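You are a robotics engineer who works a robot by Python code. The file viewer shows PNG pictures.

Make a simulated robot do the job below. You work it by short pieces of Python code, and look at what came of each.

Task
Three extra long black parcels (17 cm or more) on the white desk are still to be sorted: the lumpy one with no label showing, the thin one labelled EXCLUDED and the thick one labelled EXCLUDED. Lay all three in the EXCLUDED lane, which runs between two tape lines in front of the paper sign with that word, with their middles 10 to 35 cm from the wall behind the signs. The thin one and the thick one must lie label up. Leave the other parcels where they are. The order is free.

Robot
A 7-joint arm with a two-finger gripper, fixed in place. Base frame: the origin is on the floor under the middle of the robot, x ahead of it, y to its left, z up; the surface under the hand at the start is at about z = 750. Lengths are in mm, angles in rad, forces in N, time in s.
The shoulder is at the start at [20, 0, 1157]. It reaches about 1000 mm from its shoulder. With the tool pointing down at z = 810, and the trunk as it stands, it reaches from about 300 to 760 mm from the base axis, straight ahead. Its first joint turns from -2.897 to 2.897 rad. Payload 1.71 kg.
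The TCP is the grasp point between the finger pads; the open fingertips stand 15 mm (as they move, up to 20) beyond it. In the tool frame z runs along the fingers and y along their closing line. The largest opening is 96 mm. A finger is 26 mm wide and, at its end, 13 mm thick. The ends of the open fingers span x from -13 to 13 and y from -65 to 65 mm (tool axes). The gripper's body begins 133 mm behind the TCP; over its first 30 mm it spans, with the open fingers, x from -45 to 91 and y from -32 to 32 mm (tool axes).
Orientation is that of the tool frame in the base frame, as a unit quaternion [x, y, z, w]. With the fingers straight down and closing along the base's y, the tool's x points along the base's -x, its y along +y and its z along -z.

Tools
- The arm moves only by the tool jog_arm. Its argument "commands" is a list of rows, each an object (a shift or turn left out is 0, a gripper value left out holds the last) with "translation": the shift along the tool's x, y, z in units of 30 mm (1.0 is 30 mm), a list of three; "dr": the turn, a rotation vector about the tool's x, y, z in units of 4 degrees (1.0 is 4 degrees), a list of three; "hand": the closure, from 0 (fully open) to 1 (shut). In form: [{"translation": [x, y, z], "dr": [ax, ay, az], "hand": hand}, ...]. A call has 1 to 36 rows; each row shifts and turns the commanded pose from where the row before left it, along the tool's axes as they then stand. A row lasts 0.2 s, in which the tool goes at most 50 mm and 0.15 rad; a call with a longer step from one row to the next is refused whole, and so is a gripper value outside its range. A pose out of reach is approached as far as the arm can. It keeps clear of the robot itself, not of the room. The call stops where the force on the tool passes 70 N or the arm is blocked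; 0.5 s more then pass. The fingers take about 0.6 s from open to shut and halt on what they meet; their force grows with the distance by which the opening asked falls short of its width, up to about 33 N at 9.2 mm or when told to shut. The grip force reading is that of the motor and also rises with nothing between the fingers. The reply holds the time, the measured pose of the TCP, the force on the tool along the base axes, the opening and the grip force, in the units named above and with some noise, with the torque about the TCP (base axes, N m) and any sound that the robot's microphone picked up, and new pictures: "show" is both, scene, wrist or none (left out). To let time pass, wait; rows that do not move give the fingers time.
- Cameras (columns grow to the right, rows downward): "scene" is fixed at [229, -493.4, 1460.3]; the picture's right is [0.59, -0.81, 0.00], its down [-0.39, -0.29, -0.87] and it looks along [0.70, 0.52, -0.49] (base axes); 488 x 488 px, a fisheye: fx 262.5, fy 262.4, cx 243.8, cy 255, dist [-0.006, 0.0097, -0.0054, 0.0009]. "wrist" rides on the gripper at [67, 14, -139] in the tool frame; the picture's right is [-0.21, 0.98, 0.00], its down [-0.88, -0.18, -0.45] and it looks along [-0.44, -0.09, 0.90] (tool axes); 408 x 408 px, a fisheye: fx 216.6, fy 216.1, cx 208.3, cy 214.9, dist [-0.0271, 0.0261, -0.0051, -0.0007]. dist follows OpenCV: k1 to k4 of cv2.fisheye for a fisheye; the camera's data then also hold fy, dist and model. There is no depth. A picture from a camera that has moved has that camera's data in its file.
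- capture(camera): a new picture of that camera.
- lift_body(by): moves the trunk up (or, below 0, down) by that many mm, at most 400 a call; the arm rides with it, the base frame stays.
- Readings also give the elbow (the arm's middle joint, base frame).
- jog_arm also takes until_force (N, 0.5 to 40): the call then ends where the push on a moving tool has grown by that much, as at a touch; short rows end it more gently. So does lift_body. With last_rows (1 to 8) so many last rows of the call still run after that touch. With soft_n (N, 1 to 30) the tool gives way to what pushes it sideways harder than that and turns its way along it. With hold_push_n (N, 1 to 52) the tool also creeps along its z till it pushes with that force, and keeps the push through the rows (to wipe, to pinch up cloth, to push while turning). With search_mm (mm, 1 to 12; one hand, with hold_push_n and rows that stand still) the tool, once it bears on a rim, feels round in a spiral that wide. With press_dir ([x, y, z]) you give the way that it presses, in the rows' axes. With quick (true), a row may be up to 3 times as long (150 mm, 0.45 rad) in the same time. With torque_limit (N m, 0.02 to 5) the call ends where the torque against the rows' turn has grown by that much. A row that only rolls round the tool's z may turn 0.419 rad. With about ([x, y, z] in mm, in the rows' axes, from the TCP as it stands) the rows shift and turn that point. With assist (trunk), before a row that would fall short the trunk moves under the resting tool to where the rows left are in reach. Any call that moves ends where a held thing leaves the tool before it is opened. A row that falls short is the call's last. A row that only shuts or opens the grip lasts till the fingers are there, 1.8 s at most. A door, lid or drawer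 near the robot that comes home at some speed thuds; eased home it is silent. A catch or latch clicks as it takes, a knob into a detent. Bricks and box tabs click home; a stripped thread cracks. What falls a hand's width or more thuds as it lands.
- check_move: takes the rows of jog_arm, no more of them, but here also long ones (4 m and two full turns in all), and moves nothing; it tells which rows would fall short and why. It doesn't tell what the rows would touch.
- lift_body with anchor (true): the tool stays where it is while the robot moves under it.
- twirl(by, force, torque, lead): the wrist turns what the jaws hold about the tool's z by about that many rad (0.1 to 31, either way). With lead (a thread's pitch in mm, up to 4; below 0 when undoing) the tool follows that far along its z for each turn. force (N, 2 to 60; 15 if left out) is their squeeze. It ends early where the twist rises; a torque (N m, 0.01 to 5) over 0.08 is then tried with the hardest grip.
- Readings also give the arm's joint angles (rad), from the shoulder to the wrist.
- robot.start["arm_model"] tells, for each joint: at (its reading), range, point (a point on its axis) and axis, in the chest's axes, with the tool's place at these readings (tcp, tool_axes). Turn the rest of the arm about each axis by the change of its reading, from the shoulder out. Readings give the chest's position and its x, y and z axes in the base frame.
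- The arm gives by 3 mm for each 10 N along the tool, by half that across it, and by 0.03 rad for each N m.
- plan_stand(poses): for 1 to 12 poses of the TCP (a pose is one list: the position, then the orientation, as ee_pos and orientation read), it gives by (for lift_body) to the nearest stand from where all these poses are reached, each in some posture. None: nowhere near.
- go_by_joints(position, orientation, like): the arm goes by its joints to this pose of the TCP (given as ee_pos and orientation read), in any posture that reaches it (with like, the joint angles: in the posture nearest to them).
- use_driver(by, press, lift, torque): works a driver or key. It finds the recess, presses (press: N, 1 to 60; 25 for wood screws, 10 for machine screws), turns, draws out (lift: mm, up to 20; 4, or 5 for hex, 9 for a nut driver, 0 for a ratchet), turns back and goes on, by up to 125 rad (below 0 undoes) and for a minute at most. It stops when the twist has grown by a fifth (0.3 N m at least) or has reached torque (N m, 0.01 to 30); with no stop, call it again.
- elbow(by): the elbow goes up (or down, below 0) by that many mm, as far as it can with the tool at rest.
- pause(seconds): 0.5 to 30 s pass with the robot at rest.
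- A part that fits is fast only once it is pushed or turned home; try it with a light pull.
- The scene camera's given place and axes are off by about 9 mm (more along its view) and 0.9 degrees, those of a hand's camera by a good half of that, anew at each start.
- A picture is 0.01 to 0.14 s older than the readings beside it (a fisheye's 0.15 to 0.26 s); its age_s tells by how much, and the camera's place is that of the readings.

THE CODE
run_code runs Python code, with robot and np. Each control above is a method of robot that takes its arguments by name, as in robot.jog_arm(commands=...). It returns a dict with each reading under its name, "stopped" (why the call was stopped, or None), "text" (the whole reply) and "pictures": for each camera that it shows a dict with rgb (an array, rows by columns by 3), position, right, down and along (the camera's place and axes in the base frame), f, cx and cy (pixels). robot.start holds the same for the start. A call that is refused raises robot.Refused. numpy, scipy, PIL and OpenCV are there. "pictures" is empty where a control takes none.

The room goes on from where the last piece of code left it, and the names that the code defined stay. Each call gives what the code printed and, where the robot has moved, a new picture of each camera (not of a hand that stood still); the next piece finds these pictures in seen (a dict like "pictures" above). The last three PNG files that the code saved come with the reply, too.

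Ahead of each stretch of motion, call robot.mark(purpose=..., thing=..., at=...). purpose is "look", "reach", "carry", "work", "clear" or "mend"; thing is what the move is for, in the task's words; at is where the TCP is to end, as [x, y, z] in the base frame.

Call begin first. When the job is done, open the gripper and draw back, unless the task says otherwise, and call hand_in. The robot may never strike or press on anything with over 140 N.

Request:
begin()

```text
The code runs in /workdir/runs/start0.
time: 0.0
ee_pos: [435.4, 374.6, 1035.2]
orientation: [0.0, 1.0, 0.001, -0.002]
contact_force: [-0.1, 0.3, 1.1]
wrist_torque: [-0.02, 0.0, 0.0]
gripper_width: 95.9
finger_force: 0.0
joint angles: [-0.63, 0.586, 0.183, 1.642, -0.141, 0.915, 0.869]
elbow: [221.5, 152.9, 1468.6]
trunk travel left (down, up): [-236.0, 149.0]
chest position: [19.3, -0.5, 1155.8]
chest axes: [[0.9999, 0.0, -0.0166], [0.0, 1.0, -0.0001], [0.0166, 0.0001, 0.9999]]
at 0 s; pictures: scene, wrist
```

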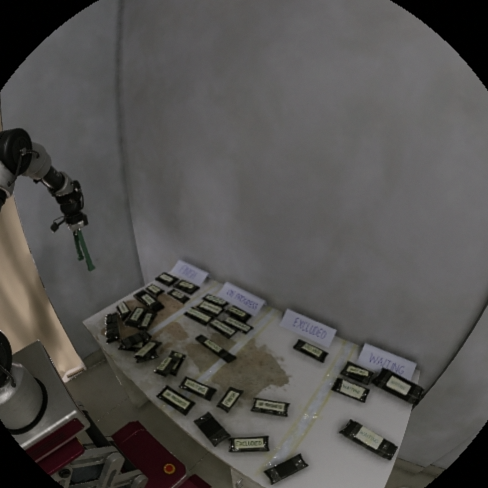

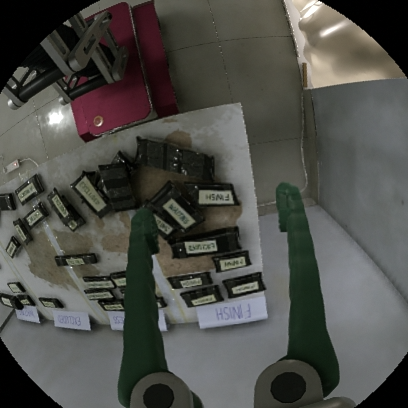

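```python
from PIL import Image
import cv2
S=robot.start
print(S.keys())
for k,p in S['pictures'].items():
    print(k,{a:b for a,b in p.items() if a!='rgb'})
print(S['arm_model'])
sc=S['pictures']['scene']['rgb']; wr=S['pictures']['wrist']['rgb']
Image.fromarray(sc[240:488,70:440]).resize((1480,992),Image.LANCZOS).save('a.png')
Image.fromarray(wr[90:350,0:290]).rotate(180).resize((1450,1300),Image.LANCZOS).save('b.png')
```

```text
dict_keys(['stopped', 'text', 'time', 'ee_pos', 'orientation', 'contact_force', 'wrist_torque', 'gripper_width', 'finger_force', 'joint angles', 'elbow', 'trunk travel left (down, up)', 'chest position', 'chest axes', 'pictures', 'arm_model'])
scene {'position': array([ 229. , -493.4, 1460.3]), 'right': array([ 0.5911, -0.8066,  0.    ]), 'down': array([-0.3946, -0.2892, -0.8722]), 'along': array([ 0.7034,  0.5156, -0.4892]), 'f': 262.5, 'cx': 243.8, 'cy': 255.0, 'fy': 262.4, 'dist': array([-0.006 ,  0.0097, -0.0054,  0.0009]), 'model': 'fisheye', 'age_s': 0.161}
wrist {'position': array([ 370.4,  388.4, 1174.5]), 'right': array([2.071e-01, 9.783e-01, 5.000e-04]), 'down': array([ 0.8771, -0.1858,  0.443 ]), 'along': array([ 0.4335, -0.0913, -0.8966]), 'f': 216.6, 'cx': 208.3, 'cy': 214.9, 'fy': 216.1, 'dist': array([-0.0271,  0.0261, -0.0051, -0.0007]), 'model': 'fisheye', 'age_s': 0.185}
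{'at': [-0.62989, 0.58661, 0.18378, 1.64166, -0.1405, 0.9142, 0.86882], 'range': [[-2.86234, 2.86234], [-1.46608, 2.05949], [-2.56563, 2.56563], [0.03491, 2.56563], [-2.86234, 2.86234], [-2.00713, 2.00713], [-3.00197, 3.00197]], 'point': [[3.6, -0.1, -168.9], [0.8, -0.1, 0.5], [53.1, 39.3, 101.9], [196.9, 155.4, 318.1], [272.4, 235.0, 284.9], [394.3, 373.9, 148.8], [396.5, 374.0, 78.8]], 'axis': [[0.0166, 0.0001, -0.9999], [-0.5889, 0.8081, -0.0097], [0.4334, 0.326, 0.8402], [-0.7037, 0.7048, 0.0895], [0.5309, 0.6054, -0.593], [-0.7629, 0.6461, -0.0234], [0.0319, 0.0014, -0.9995]], 'slides': [False, False, False, False, False, False, False], 'tcp': [402.5, 374.3, -108.1], 'tool_axes': [[-0.9995, 0.0006, -0.0319], [0.0005, 1.0, 0.0014], [0.0319, 0.0014, -0.9995]]}
at 0 s; pictures: a.png, b.png
```

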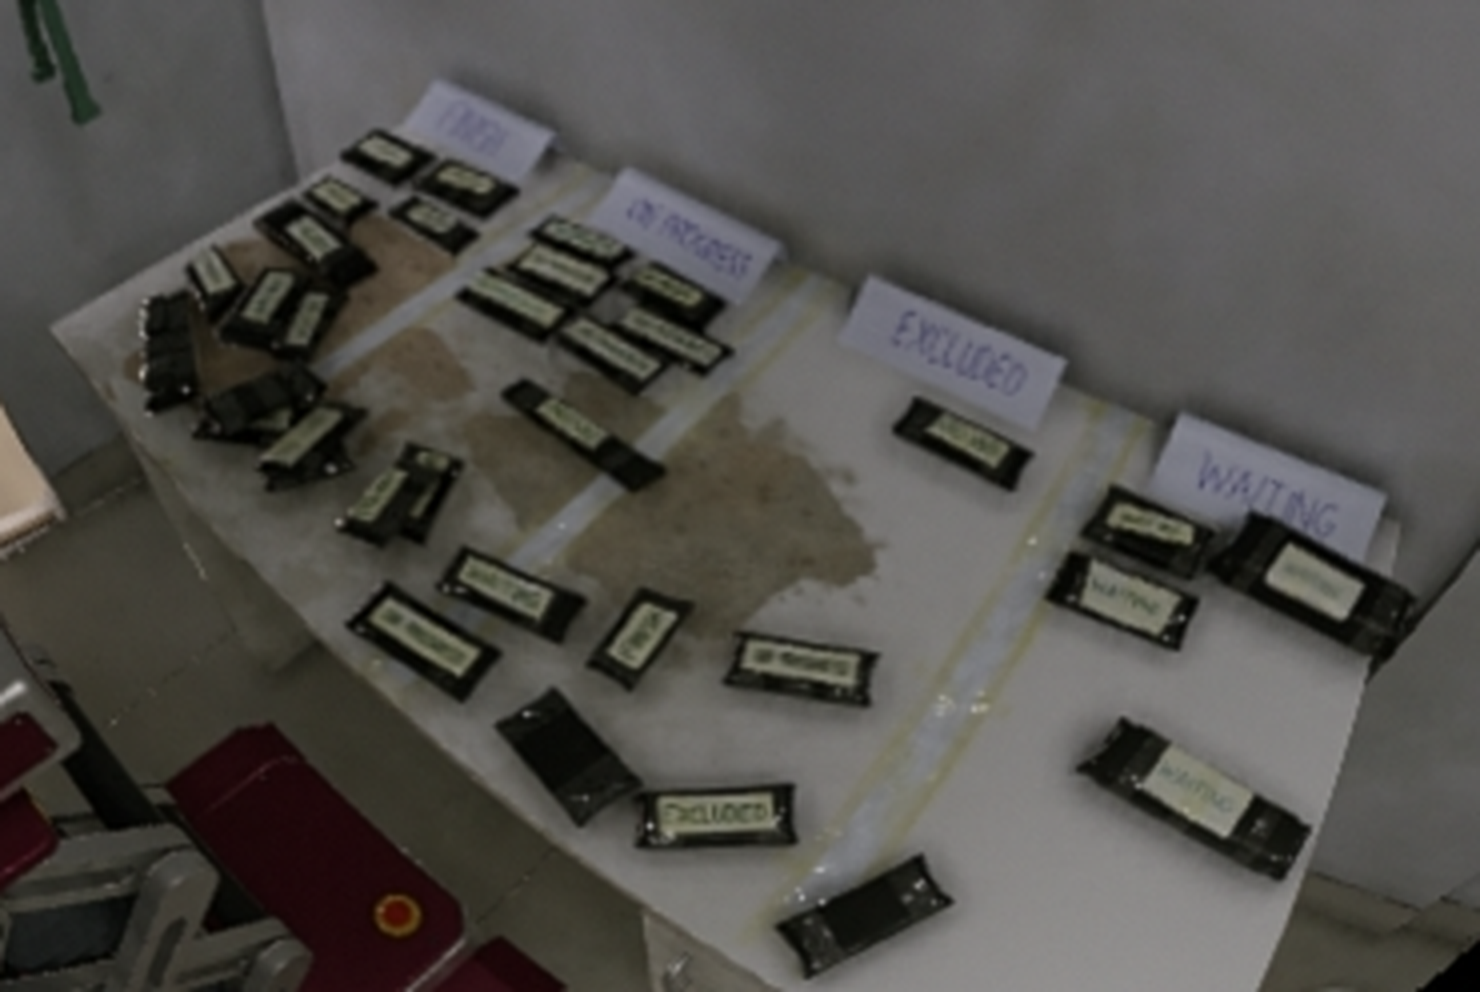

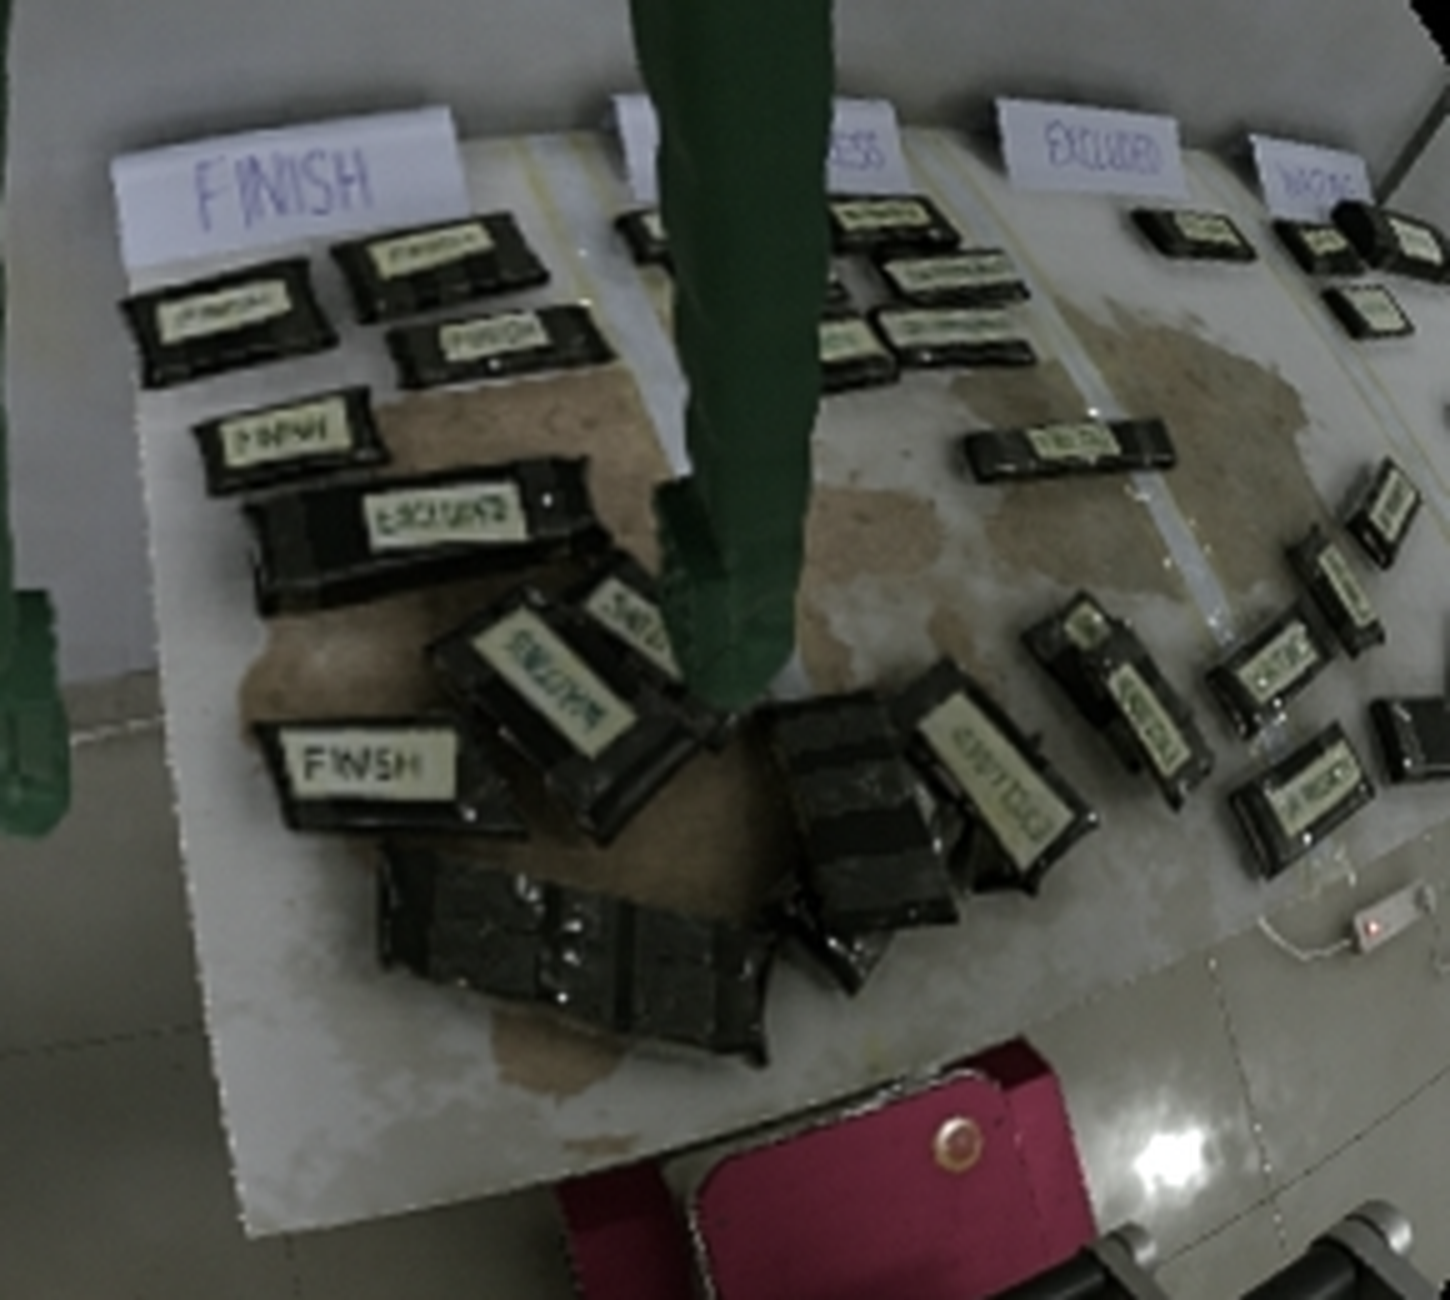

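```python
from PIL import ImageDraw
from scipy.spatial.transform import Rotation as Rot
def proj(p,P):
    P=np.asarray(P,float); d=P-p['position']
    x=d@p['right']; y=d@p['down']; z=d@p['along']
    r=np.hypot(x,y); th=np.arctan2(r,z); k=p['dist']
    td=th*(1+k[0]*th**2+k[1]*th**4+k[2]*th**6+k[3]*th**8)
    s=td/np.maximum(r,1e-9)
    return np.stack([p['cx']+p['f']*x*s,p['cy']+p['fy']*y*s],-1)
def ray(p,u,v):
    x=(u-p['cx'])/p['f']; y=(v-p['cy'])/p['fy']; td=np.hypot(x,y); k=p['dist']; th=td
    for i in range(30): th=td/(1+k[0]*th**2+k[1]*th**4+k[2]*th**6+k[3]*th**8)
    s=np.sin(th)/max(td,1e-9)
    d=x*s*p['right']+y*s*p['down']+np.cos(th)*p['along']
    return d/np.linalg.norm(d)
def hit(p,u,v,z):
    d=ray(p,u,v); return p['position']+d*(z-p['position'][2])/d[2]
def tri(obs):
    A=np.zeros((3,3));b=np.zeros(3)
    for p,u,v in obs:
        d=ray(p,u,v);M=np.eye(3)-np.outer(d,d);A+=M;b+=M@p['position']
    X=np.linalg.solve(A,b)
    return X,[np.round(proj(p,X)-[u,v],1) for p,u,v in obs]
def ortho(p,z,x0,x1,y0,y1,s=1.0,grid=50,gam=0.7,name=None):
    W=int((y1-y0)*s);H=int((x1-x0)*s)
    Y,X=np.meshgrid(y1-np.arange(W)/s,x1-np.arange(H)/s)
    uv=proj(p,np.stack([X,Y,np.full_like(X,z)],-1)).astype(np.float32)
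    im=cv2.remap(p['rgb'].astype(np.float32),uv[...,0],uv[...,1],cv2.INTER_CUBIC)
    im=(255*(np.clip(im,0,255)/255)**gam).astype(np.uint8)
    I=Image.fromarray(im);D=ImageDraw.Draw(I,'RGBA')
    if grid:
        for x in range(int(np.ceil(x0/grid))*grid,int(x1)+1,grid):
            D.line([(0,(x1-x)*s),(W,(x1-x)*s)],fill=(0,255,255,60));D.text((2,(x1-x)*s),str(x),fill=(255,255,0))
        for y in range(int(np.ceil(y0/grid))*grid,int(y1)+1,grid):
            D.line([((y1-y)*s,0),((y1-y)*s,H)],fill=(0,255,255,60));D.text(((y1-y)*s+2,2),str(y),fill=(255,255,0))
    if name:I.save(name)
    return I
def avg(cam,n=8):
    ps=[robot.capture(camera=cam)['pictures'][cam] for i in range(n)]
    p=dict(ps[-1]);p['rgb']=np.mean([q['rgb'].astype(float) for q in ps],0)
    for k in ['position','right','down','along']: p[k]=np.mean([q[k] for q in ps],0)
    return p
sc0=avg('scene');w0=avg('wrist')
ortho(sc0,750,200,1100,-800,550,1.1,name='a.png')
ortho(w0,750,200,1100,-800,550,1.1,name='b.png')
```

```text
at 0 s; pictures: a.png, b.png
```

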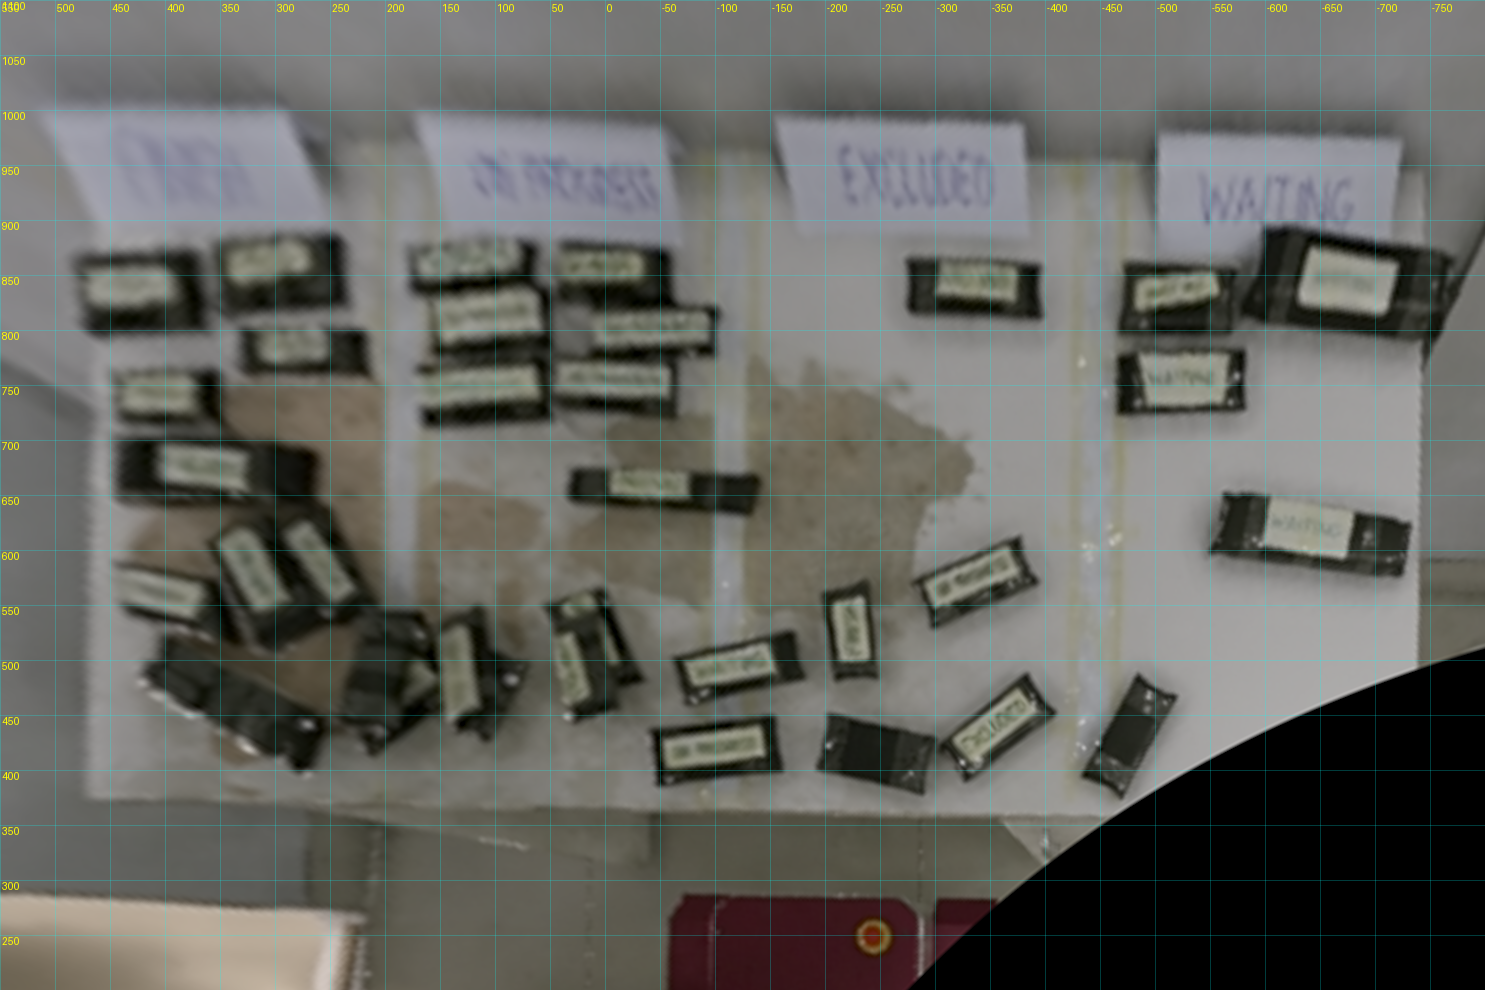

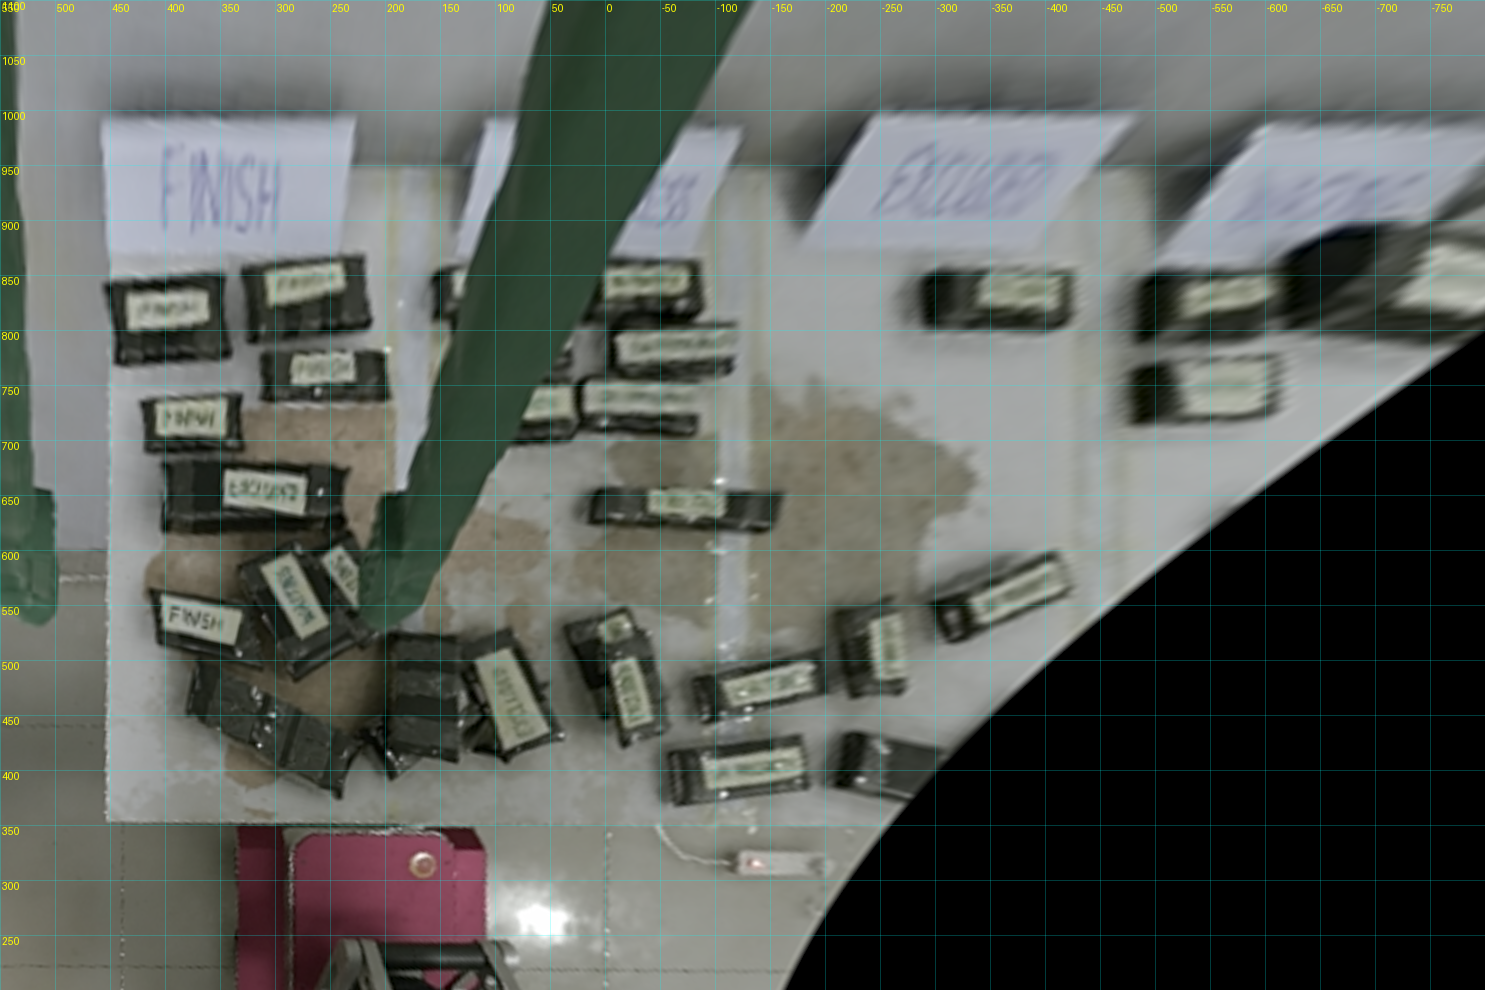

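```python
def crop(p,u0,u1,v0,v1,s,name,gam=0.6,step=10):
    W=int((u1-u0)*s);H=int((v1-v0)*s)
    U,V=np.meshgrid(u0+np.arange(W)/s,v0+np.arange(H)/s)
    im=cv2.remap(p['rgb'].astype(np.float32),U.astype(np.float32),V.astype(np.float32),cv2.INTER_CUBIC)
    im=(255*(np.clip(im,0,255)/255)**gam).astype(np.uint8)
    I=Image.fromarray(im);D=ImageDraw.Draw(I,'RGBA')
    for u in range(int(np.ceil(u0/step))*step,u1,step):
        D.line([((u-u0)*s,0),((u-u0)*s,H)],fill=(0,255,255,35));D.text(((u-u0)*s+2,2),str(u),fill=(255,255,0))
    for v in range(int(np.ceil(v0/step))*step,v1,step):
        D.line([(0,(v-v0)*s),(W,(v-v0)*s)],fill=(0,255,255,35));D.text((2,(v-v0)*s),str(v),fill=(255,255,0))
    I.save(name);return I
crop(w0,90,320,90,340,5.5,'a.png')
crop(sc0,75,245,255,385,9,'b.png')
ortho(w0,775,330,760,120,480,3,name='c.png',gam=0.55)
```

```text
at 0 s; pictures: a.png, b.png, c.png
```

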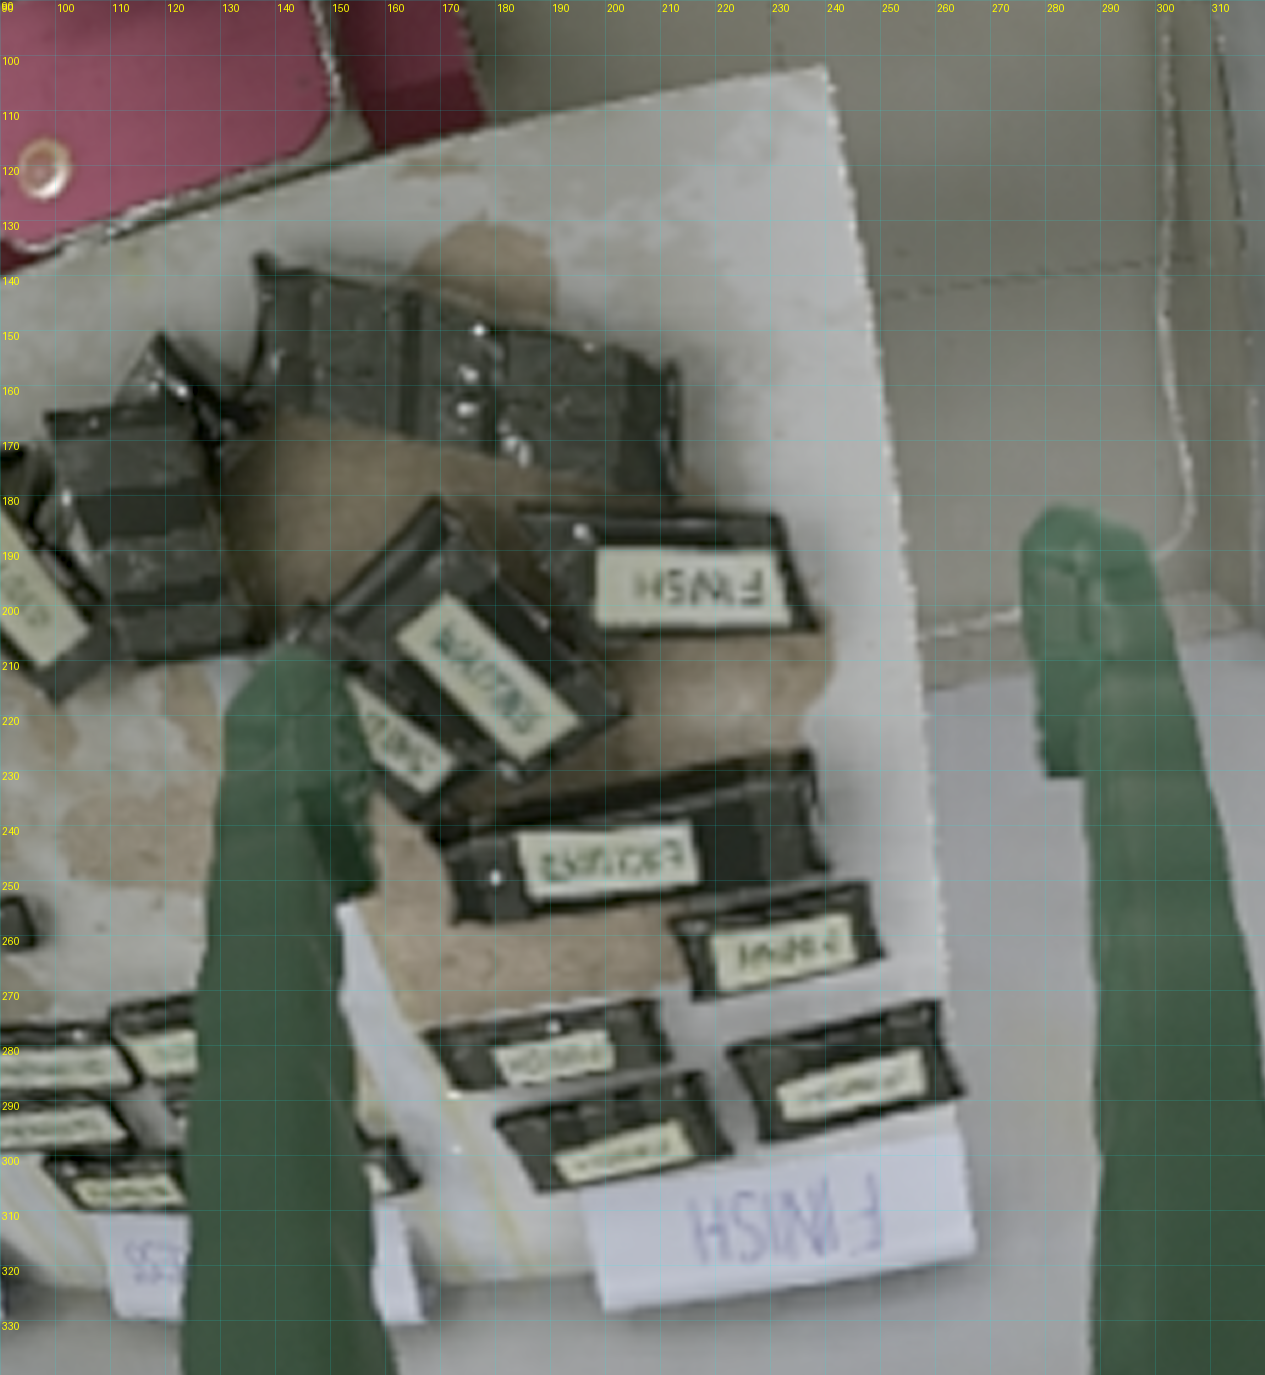

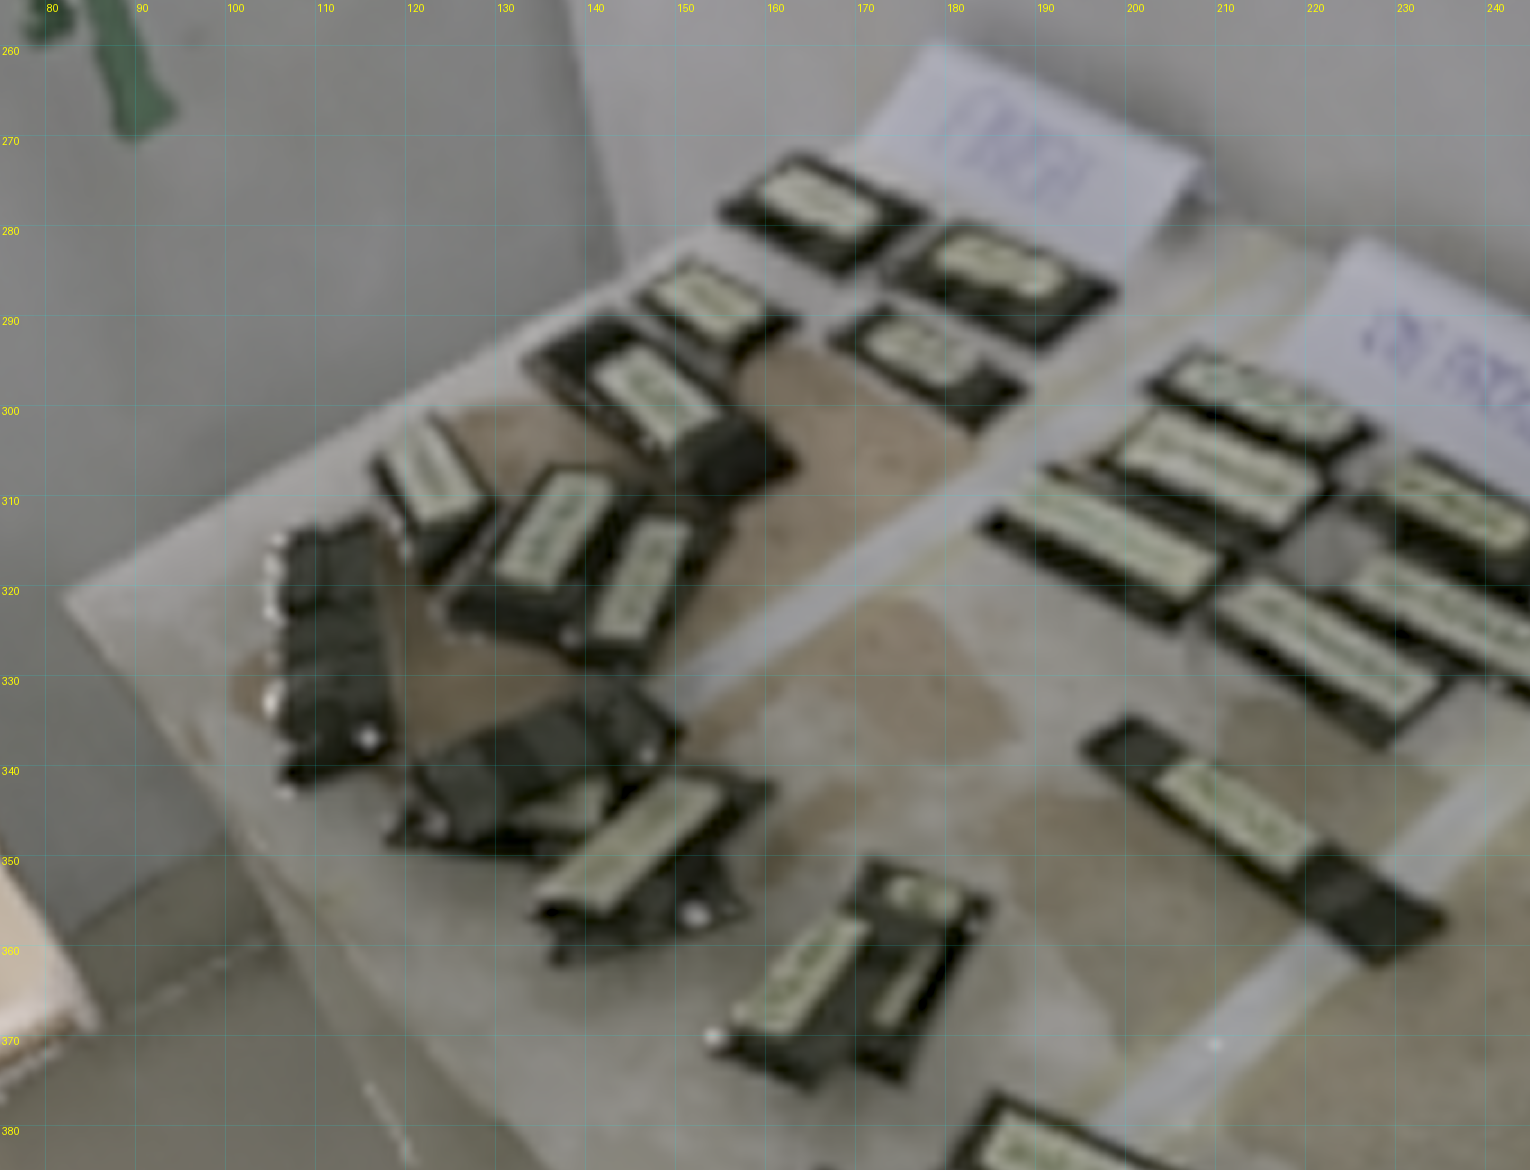

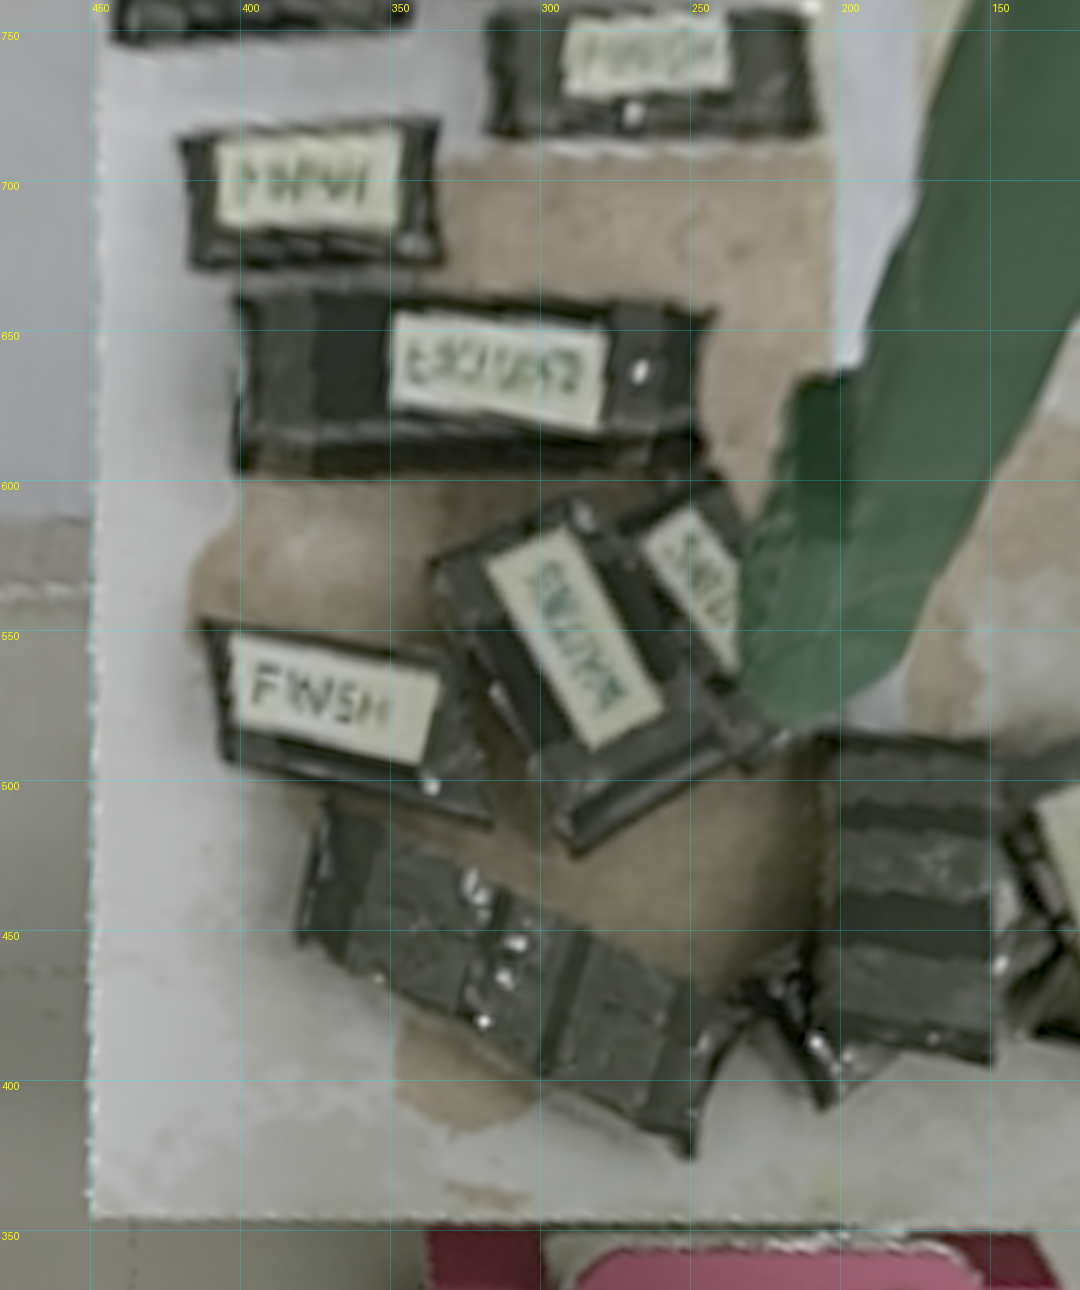

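```python
for uv in [(258,216),(275,212.3),(303,207),(315,204.5)]: print('wall/floor',hit(w0,*uv,0).round())
for uv in [(170,324),(195,322)]: print('desk back',hit(w0,*uv,750).round())
R0=np.array([[-1,0,0],[0,1,0],[0,0,-1.]])
def Rt(yaw,lean=0):
    return Rot.from_euler('z',yaw,degrees=True)*Rot.from_euler('y',-lean,degrees=True)*Rot.from_matrix(R0)
print(Rt(0,12).as_matrix().round(2))
state={'p':np.array(S['ee_pos'],float),'R':Rot.from_quat(S['orientation'])}
def rows_from(poses,p=None,R=None):
    p=state['p'] if p is None else p; R=state['R'] if R is None else R
    rows=[]
    for q in poses:
        P,Q=np.array(q[0],float),q[1]
        r={'translation':(R.inv().apply(P-p)/30).tolist(),'dr':(np.degrees((R.inv()*Q).as_rotvec())/4).tolist()}
        if len(q)>2 and q[2] is not None: r['hand']=float(q[2])
        rows.append(r);p,R=P,Q
    return rows
plan=[([428,293,830],Rt(62,14)),([428,293,772],Rt(62,14)),([428,293,880],Rt(62,14)),([697,-345,850],Rt(0,14)),([697,-345,772],Rt(0,14)),([690,-345,860],Rt(0,14)),
([637,320,850],Rt(88,10)),([637,320,772],Rt(88,10)),([637,320,870],Rt(88,10)),([697,-260,850],Rt(0,10)),([697,-260,772],Rt(0,10)),([690,-260,850],Rt(0,10)),
([635,-60,830],Rt(88,5)),([635,-60,772],Rt(88,5)),([697,-185,830],Rt(0,5)),([697,-185,772],Rt(0,5))]
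print(robot.check_move(commands=rows_from(plan))['text'])
ortho(w0,760,560,720,-200,60,5,name='a.png',gam=0.6)
ortho(sc0,760,560,720,-200,60,5,name='b.png',gam=0.6)
crop(sc0,270,440,300,480,7,'c.png',gam=0.8)
```

```text
wall/floor [1009.  568.    0.]
wall/floor [1007.  679.    0.]
wall/floor [1008.  871.    0.]
wall/floor [1008.  960.    0.]
desk back [952. 133. 750.]
desk back [952. 221. 750.]
[[-0.98  0.    0.21]
 [ 0.    1.    0.  ]
 [-0.21  0.   -0.98]]
every row is in reach
at 0 s; pictures: scene, wrist, a.png, b.png, c.png
```

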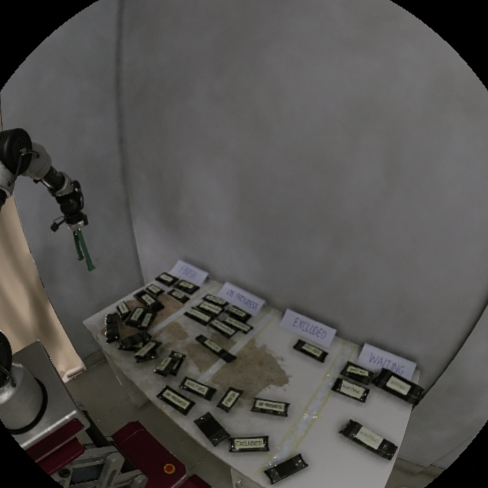

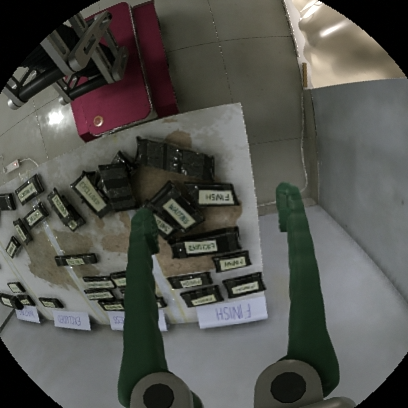

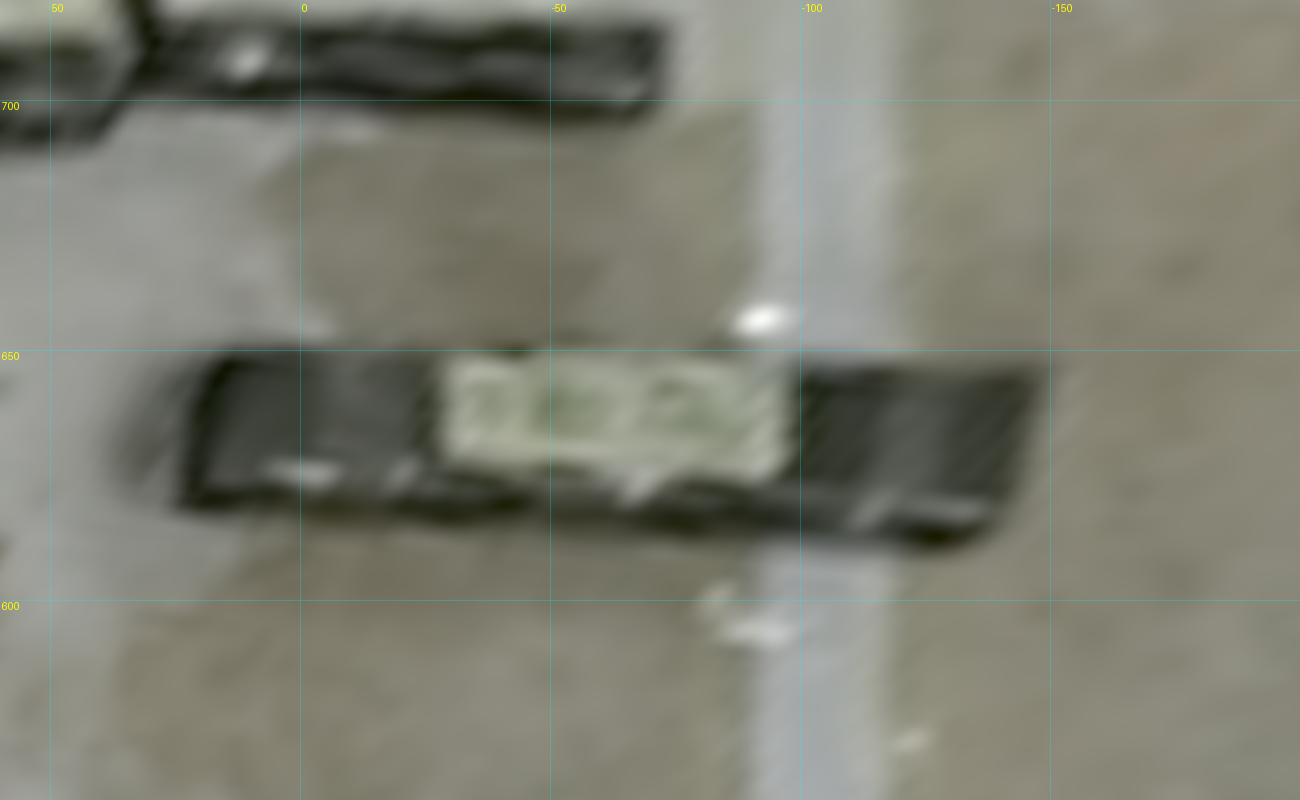

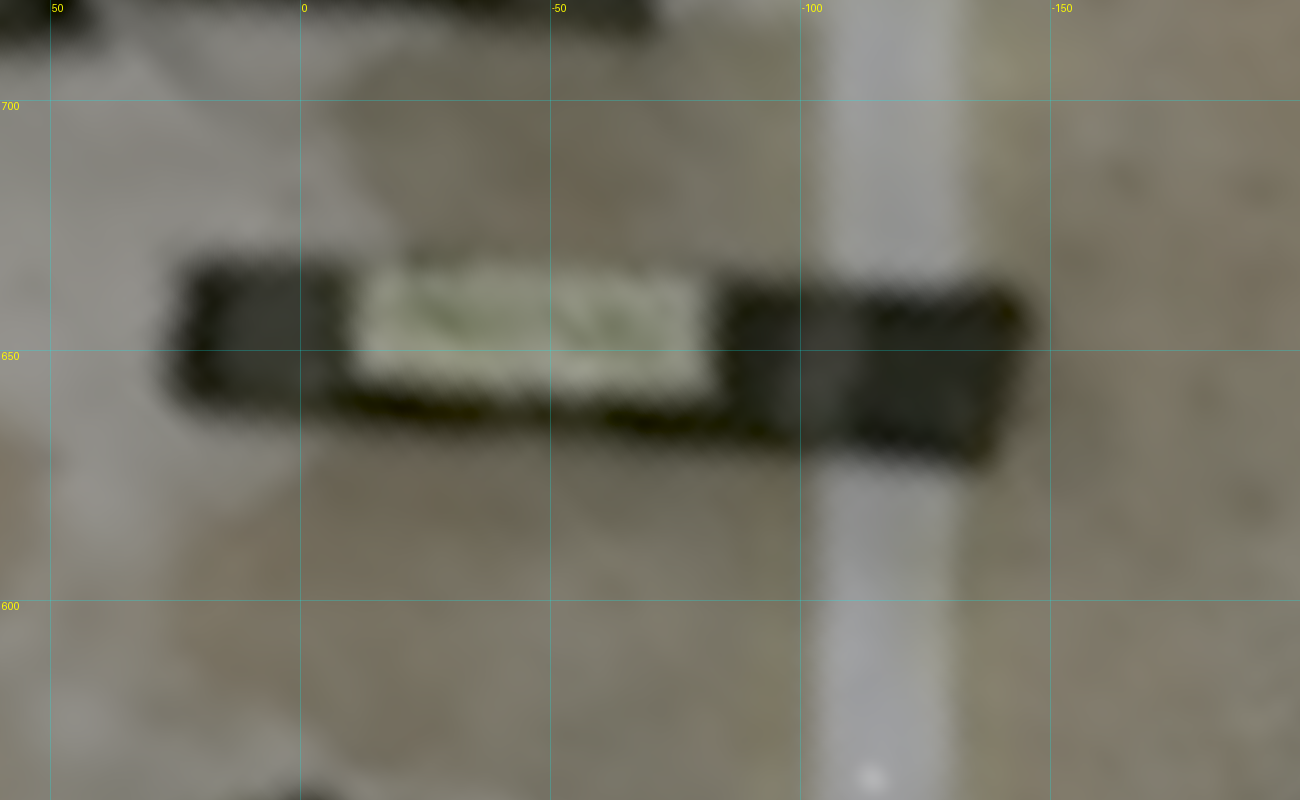

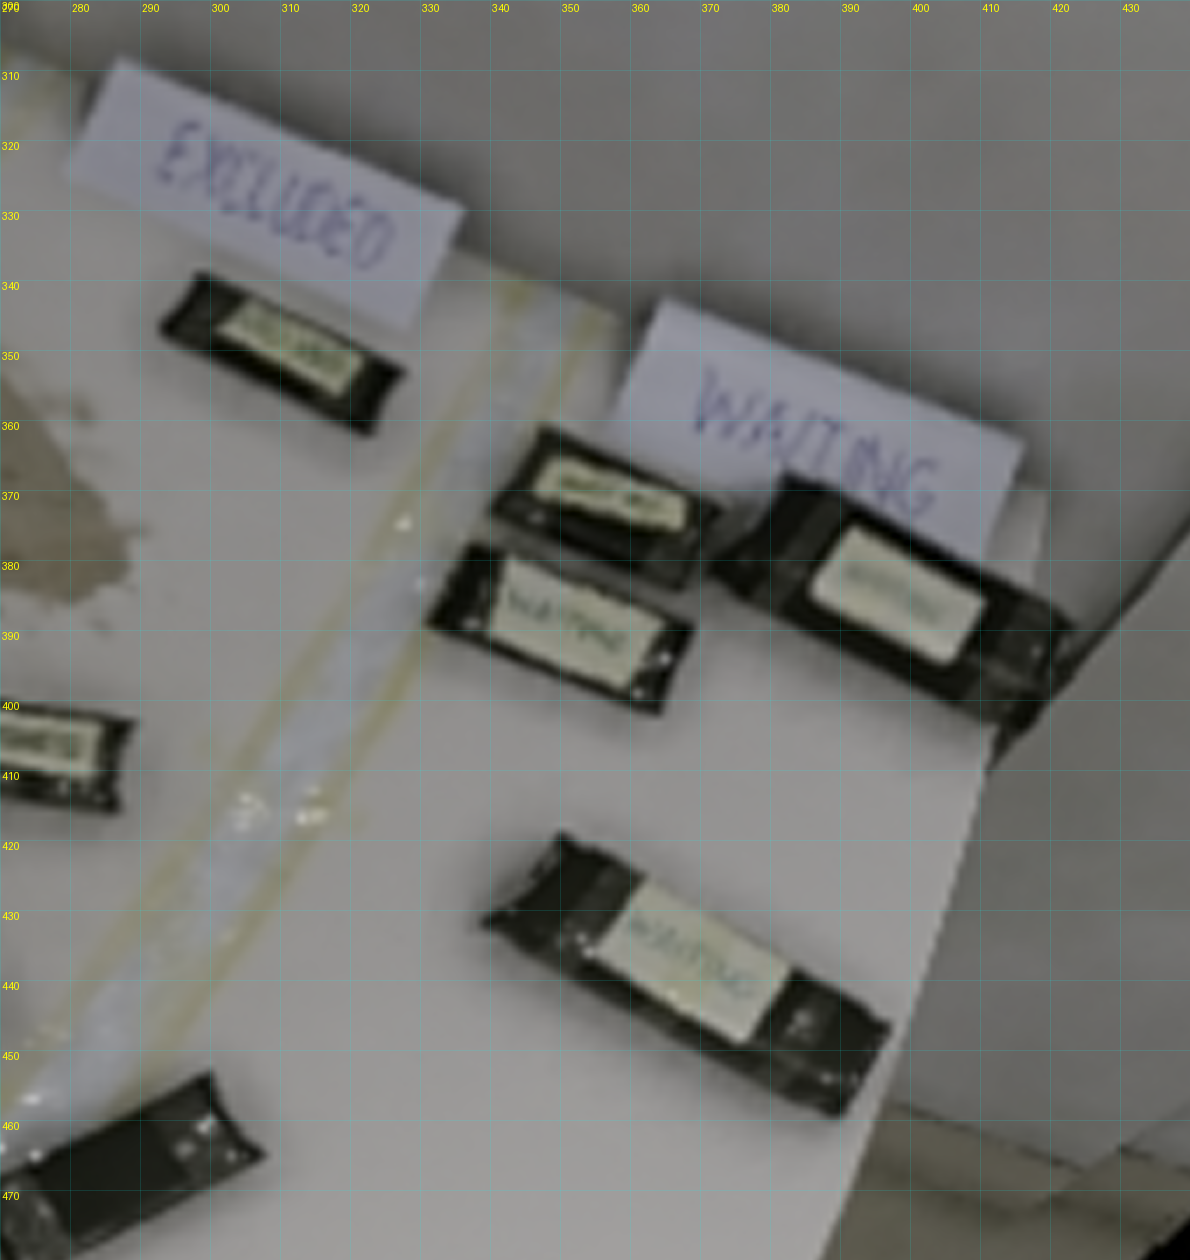

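```python
from scipy.spatial.transform import Slerp
def upd(r):
    state['p']=np.array(r['ee_pos'],float);state['R']=Rot.from_quat(r['orientation']);state['w']=r['gripper_width']
def path(pts,R1,hand=None,vmax=42,wmax=0.125,rnd=45,rot_span=(0,1),hand_span=(0,0.8),nmin=3):
    P=[state['p']]+[np.array(q,float) for q in pts]
    dense=[P[0]]
    for i in range(1,len(P)-1):
        a,b,c=P[i-1],P[i],P[i+1]
        la,lc=np.linalg.norm(a-b),np.linalg.norm(c-b)
        A=b+(a-b)/la*min(rnd,la*.5);C=b+(c-b)/lc*min(rnd*1.6,lc*.5)
        for t in np.linspace(0,1,20): dense.append((1-t)**2*A+2*t*(1-t)*b+t*t*C)
    dense.append(P[-1]);dense=np.array(dense)
    s=np.r_[0,np.cumsum(np.linalg.norm(np.diff(dense,axis=0),axis=1)+1e-9)];L=s[-1]
    sl=Slerp([0,1],Rot.concatenate([state['R'],R1]))
    h0=state.get('h',0.0)
    for n in range(nmin,37):
        k=np.arange(n)+.5; ramp=min(3,n/2)
        v=np.minimum(1,np.minimum(k,n-k)/ramp);f=np.cumsum(v)/v.sum()
        poses=[]
        for u in f:
            p=np.array([np.interp(u*L,s,dense[:,j]) for j in range(3)])
            a=np.clip((u-rot_span[0])/(rot_span[1]-rot_span[0]),0,1)
            h=None if hand is None else h0+(hand-h0)*np.clip((u-hand_span[0])/(hand_span[1]-hand_span[0]),0,1)
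            poses.append((p,sl(a),h))
        rows=rows_from(poses)
        if max(np.linalg.norm(r['translation']) for r in rows)*30<=vmax and max(np.radians(4*np.linalg.norm(r['dr'])) for r in rows)<=wmax: return rows
    raise Exception('too long')
def run(rows,**kw):
    r=robot.jog_arm(commands=rows,**kw);upd(r)
    for q in rows:
        if 'hand' in q: state['h']=q['hand']
    print(len(rows),'rows');print(r['text']);return r
RL=Rt(62,14)
g=np.array([429,295,772.]);pre=g-RL.apply([0,0,1])*70
robot.mark(purpose='reach',thing='lumpy parcel with no label',at=g.tolist())
r=run(path([pre],RL,hand=0.25,vmax=35));print(pre)
w1=avg('wrist',6);sc1=avg('scene',4)
crop(w1,40,380,40,380,4,'a.png',step=20)
ortho(w1,775,330,760,120,480,3,name='b.png',gam=0.55)
```

```text
12 rows
time: 3.6
ee_pos: [419.0, 277.1, 841.1]
orientation: [-0.511, 0.851, 0.064, 0.105]
contact_force: [-0.1, 0.0, 0.1]
wrist_torque: [-0.01, 0.03, -0.03]
gripper_width: 70.9
finger_force: 0.1
joint angles: [-0.436, 0.78, 0.155, 2.157, -0.627, -0.017, 0.079]
elbow: [300.0, 138.5, 1415.5]
joints allow a turn about the tool's z of: [5.061, -3.84]
trunk travel left (down, up): [-236.0, 149.0]
chest position: [19.2, -0.5, 1155.8]
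chest axes: [[0.9999, 0.0, -0.0165], [0.0, 1.0, -0.0001], [0.0165, 0.0001, 0.9999]]
[421.04971847 280.04769512 839.92070084]
at 4 s; pictures: scene, wrist, a.png, b.png
```

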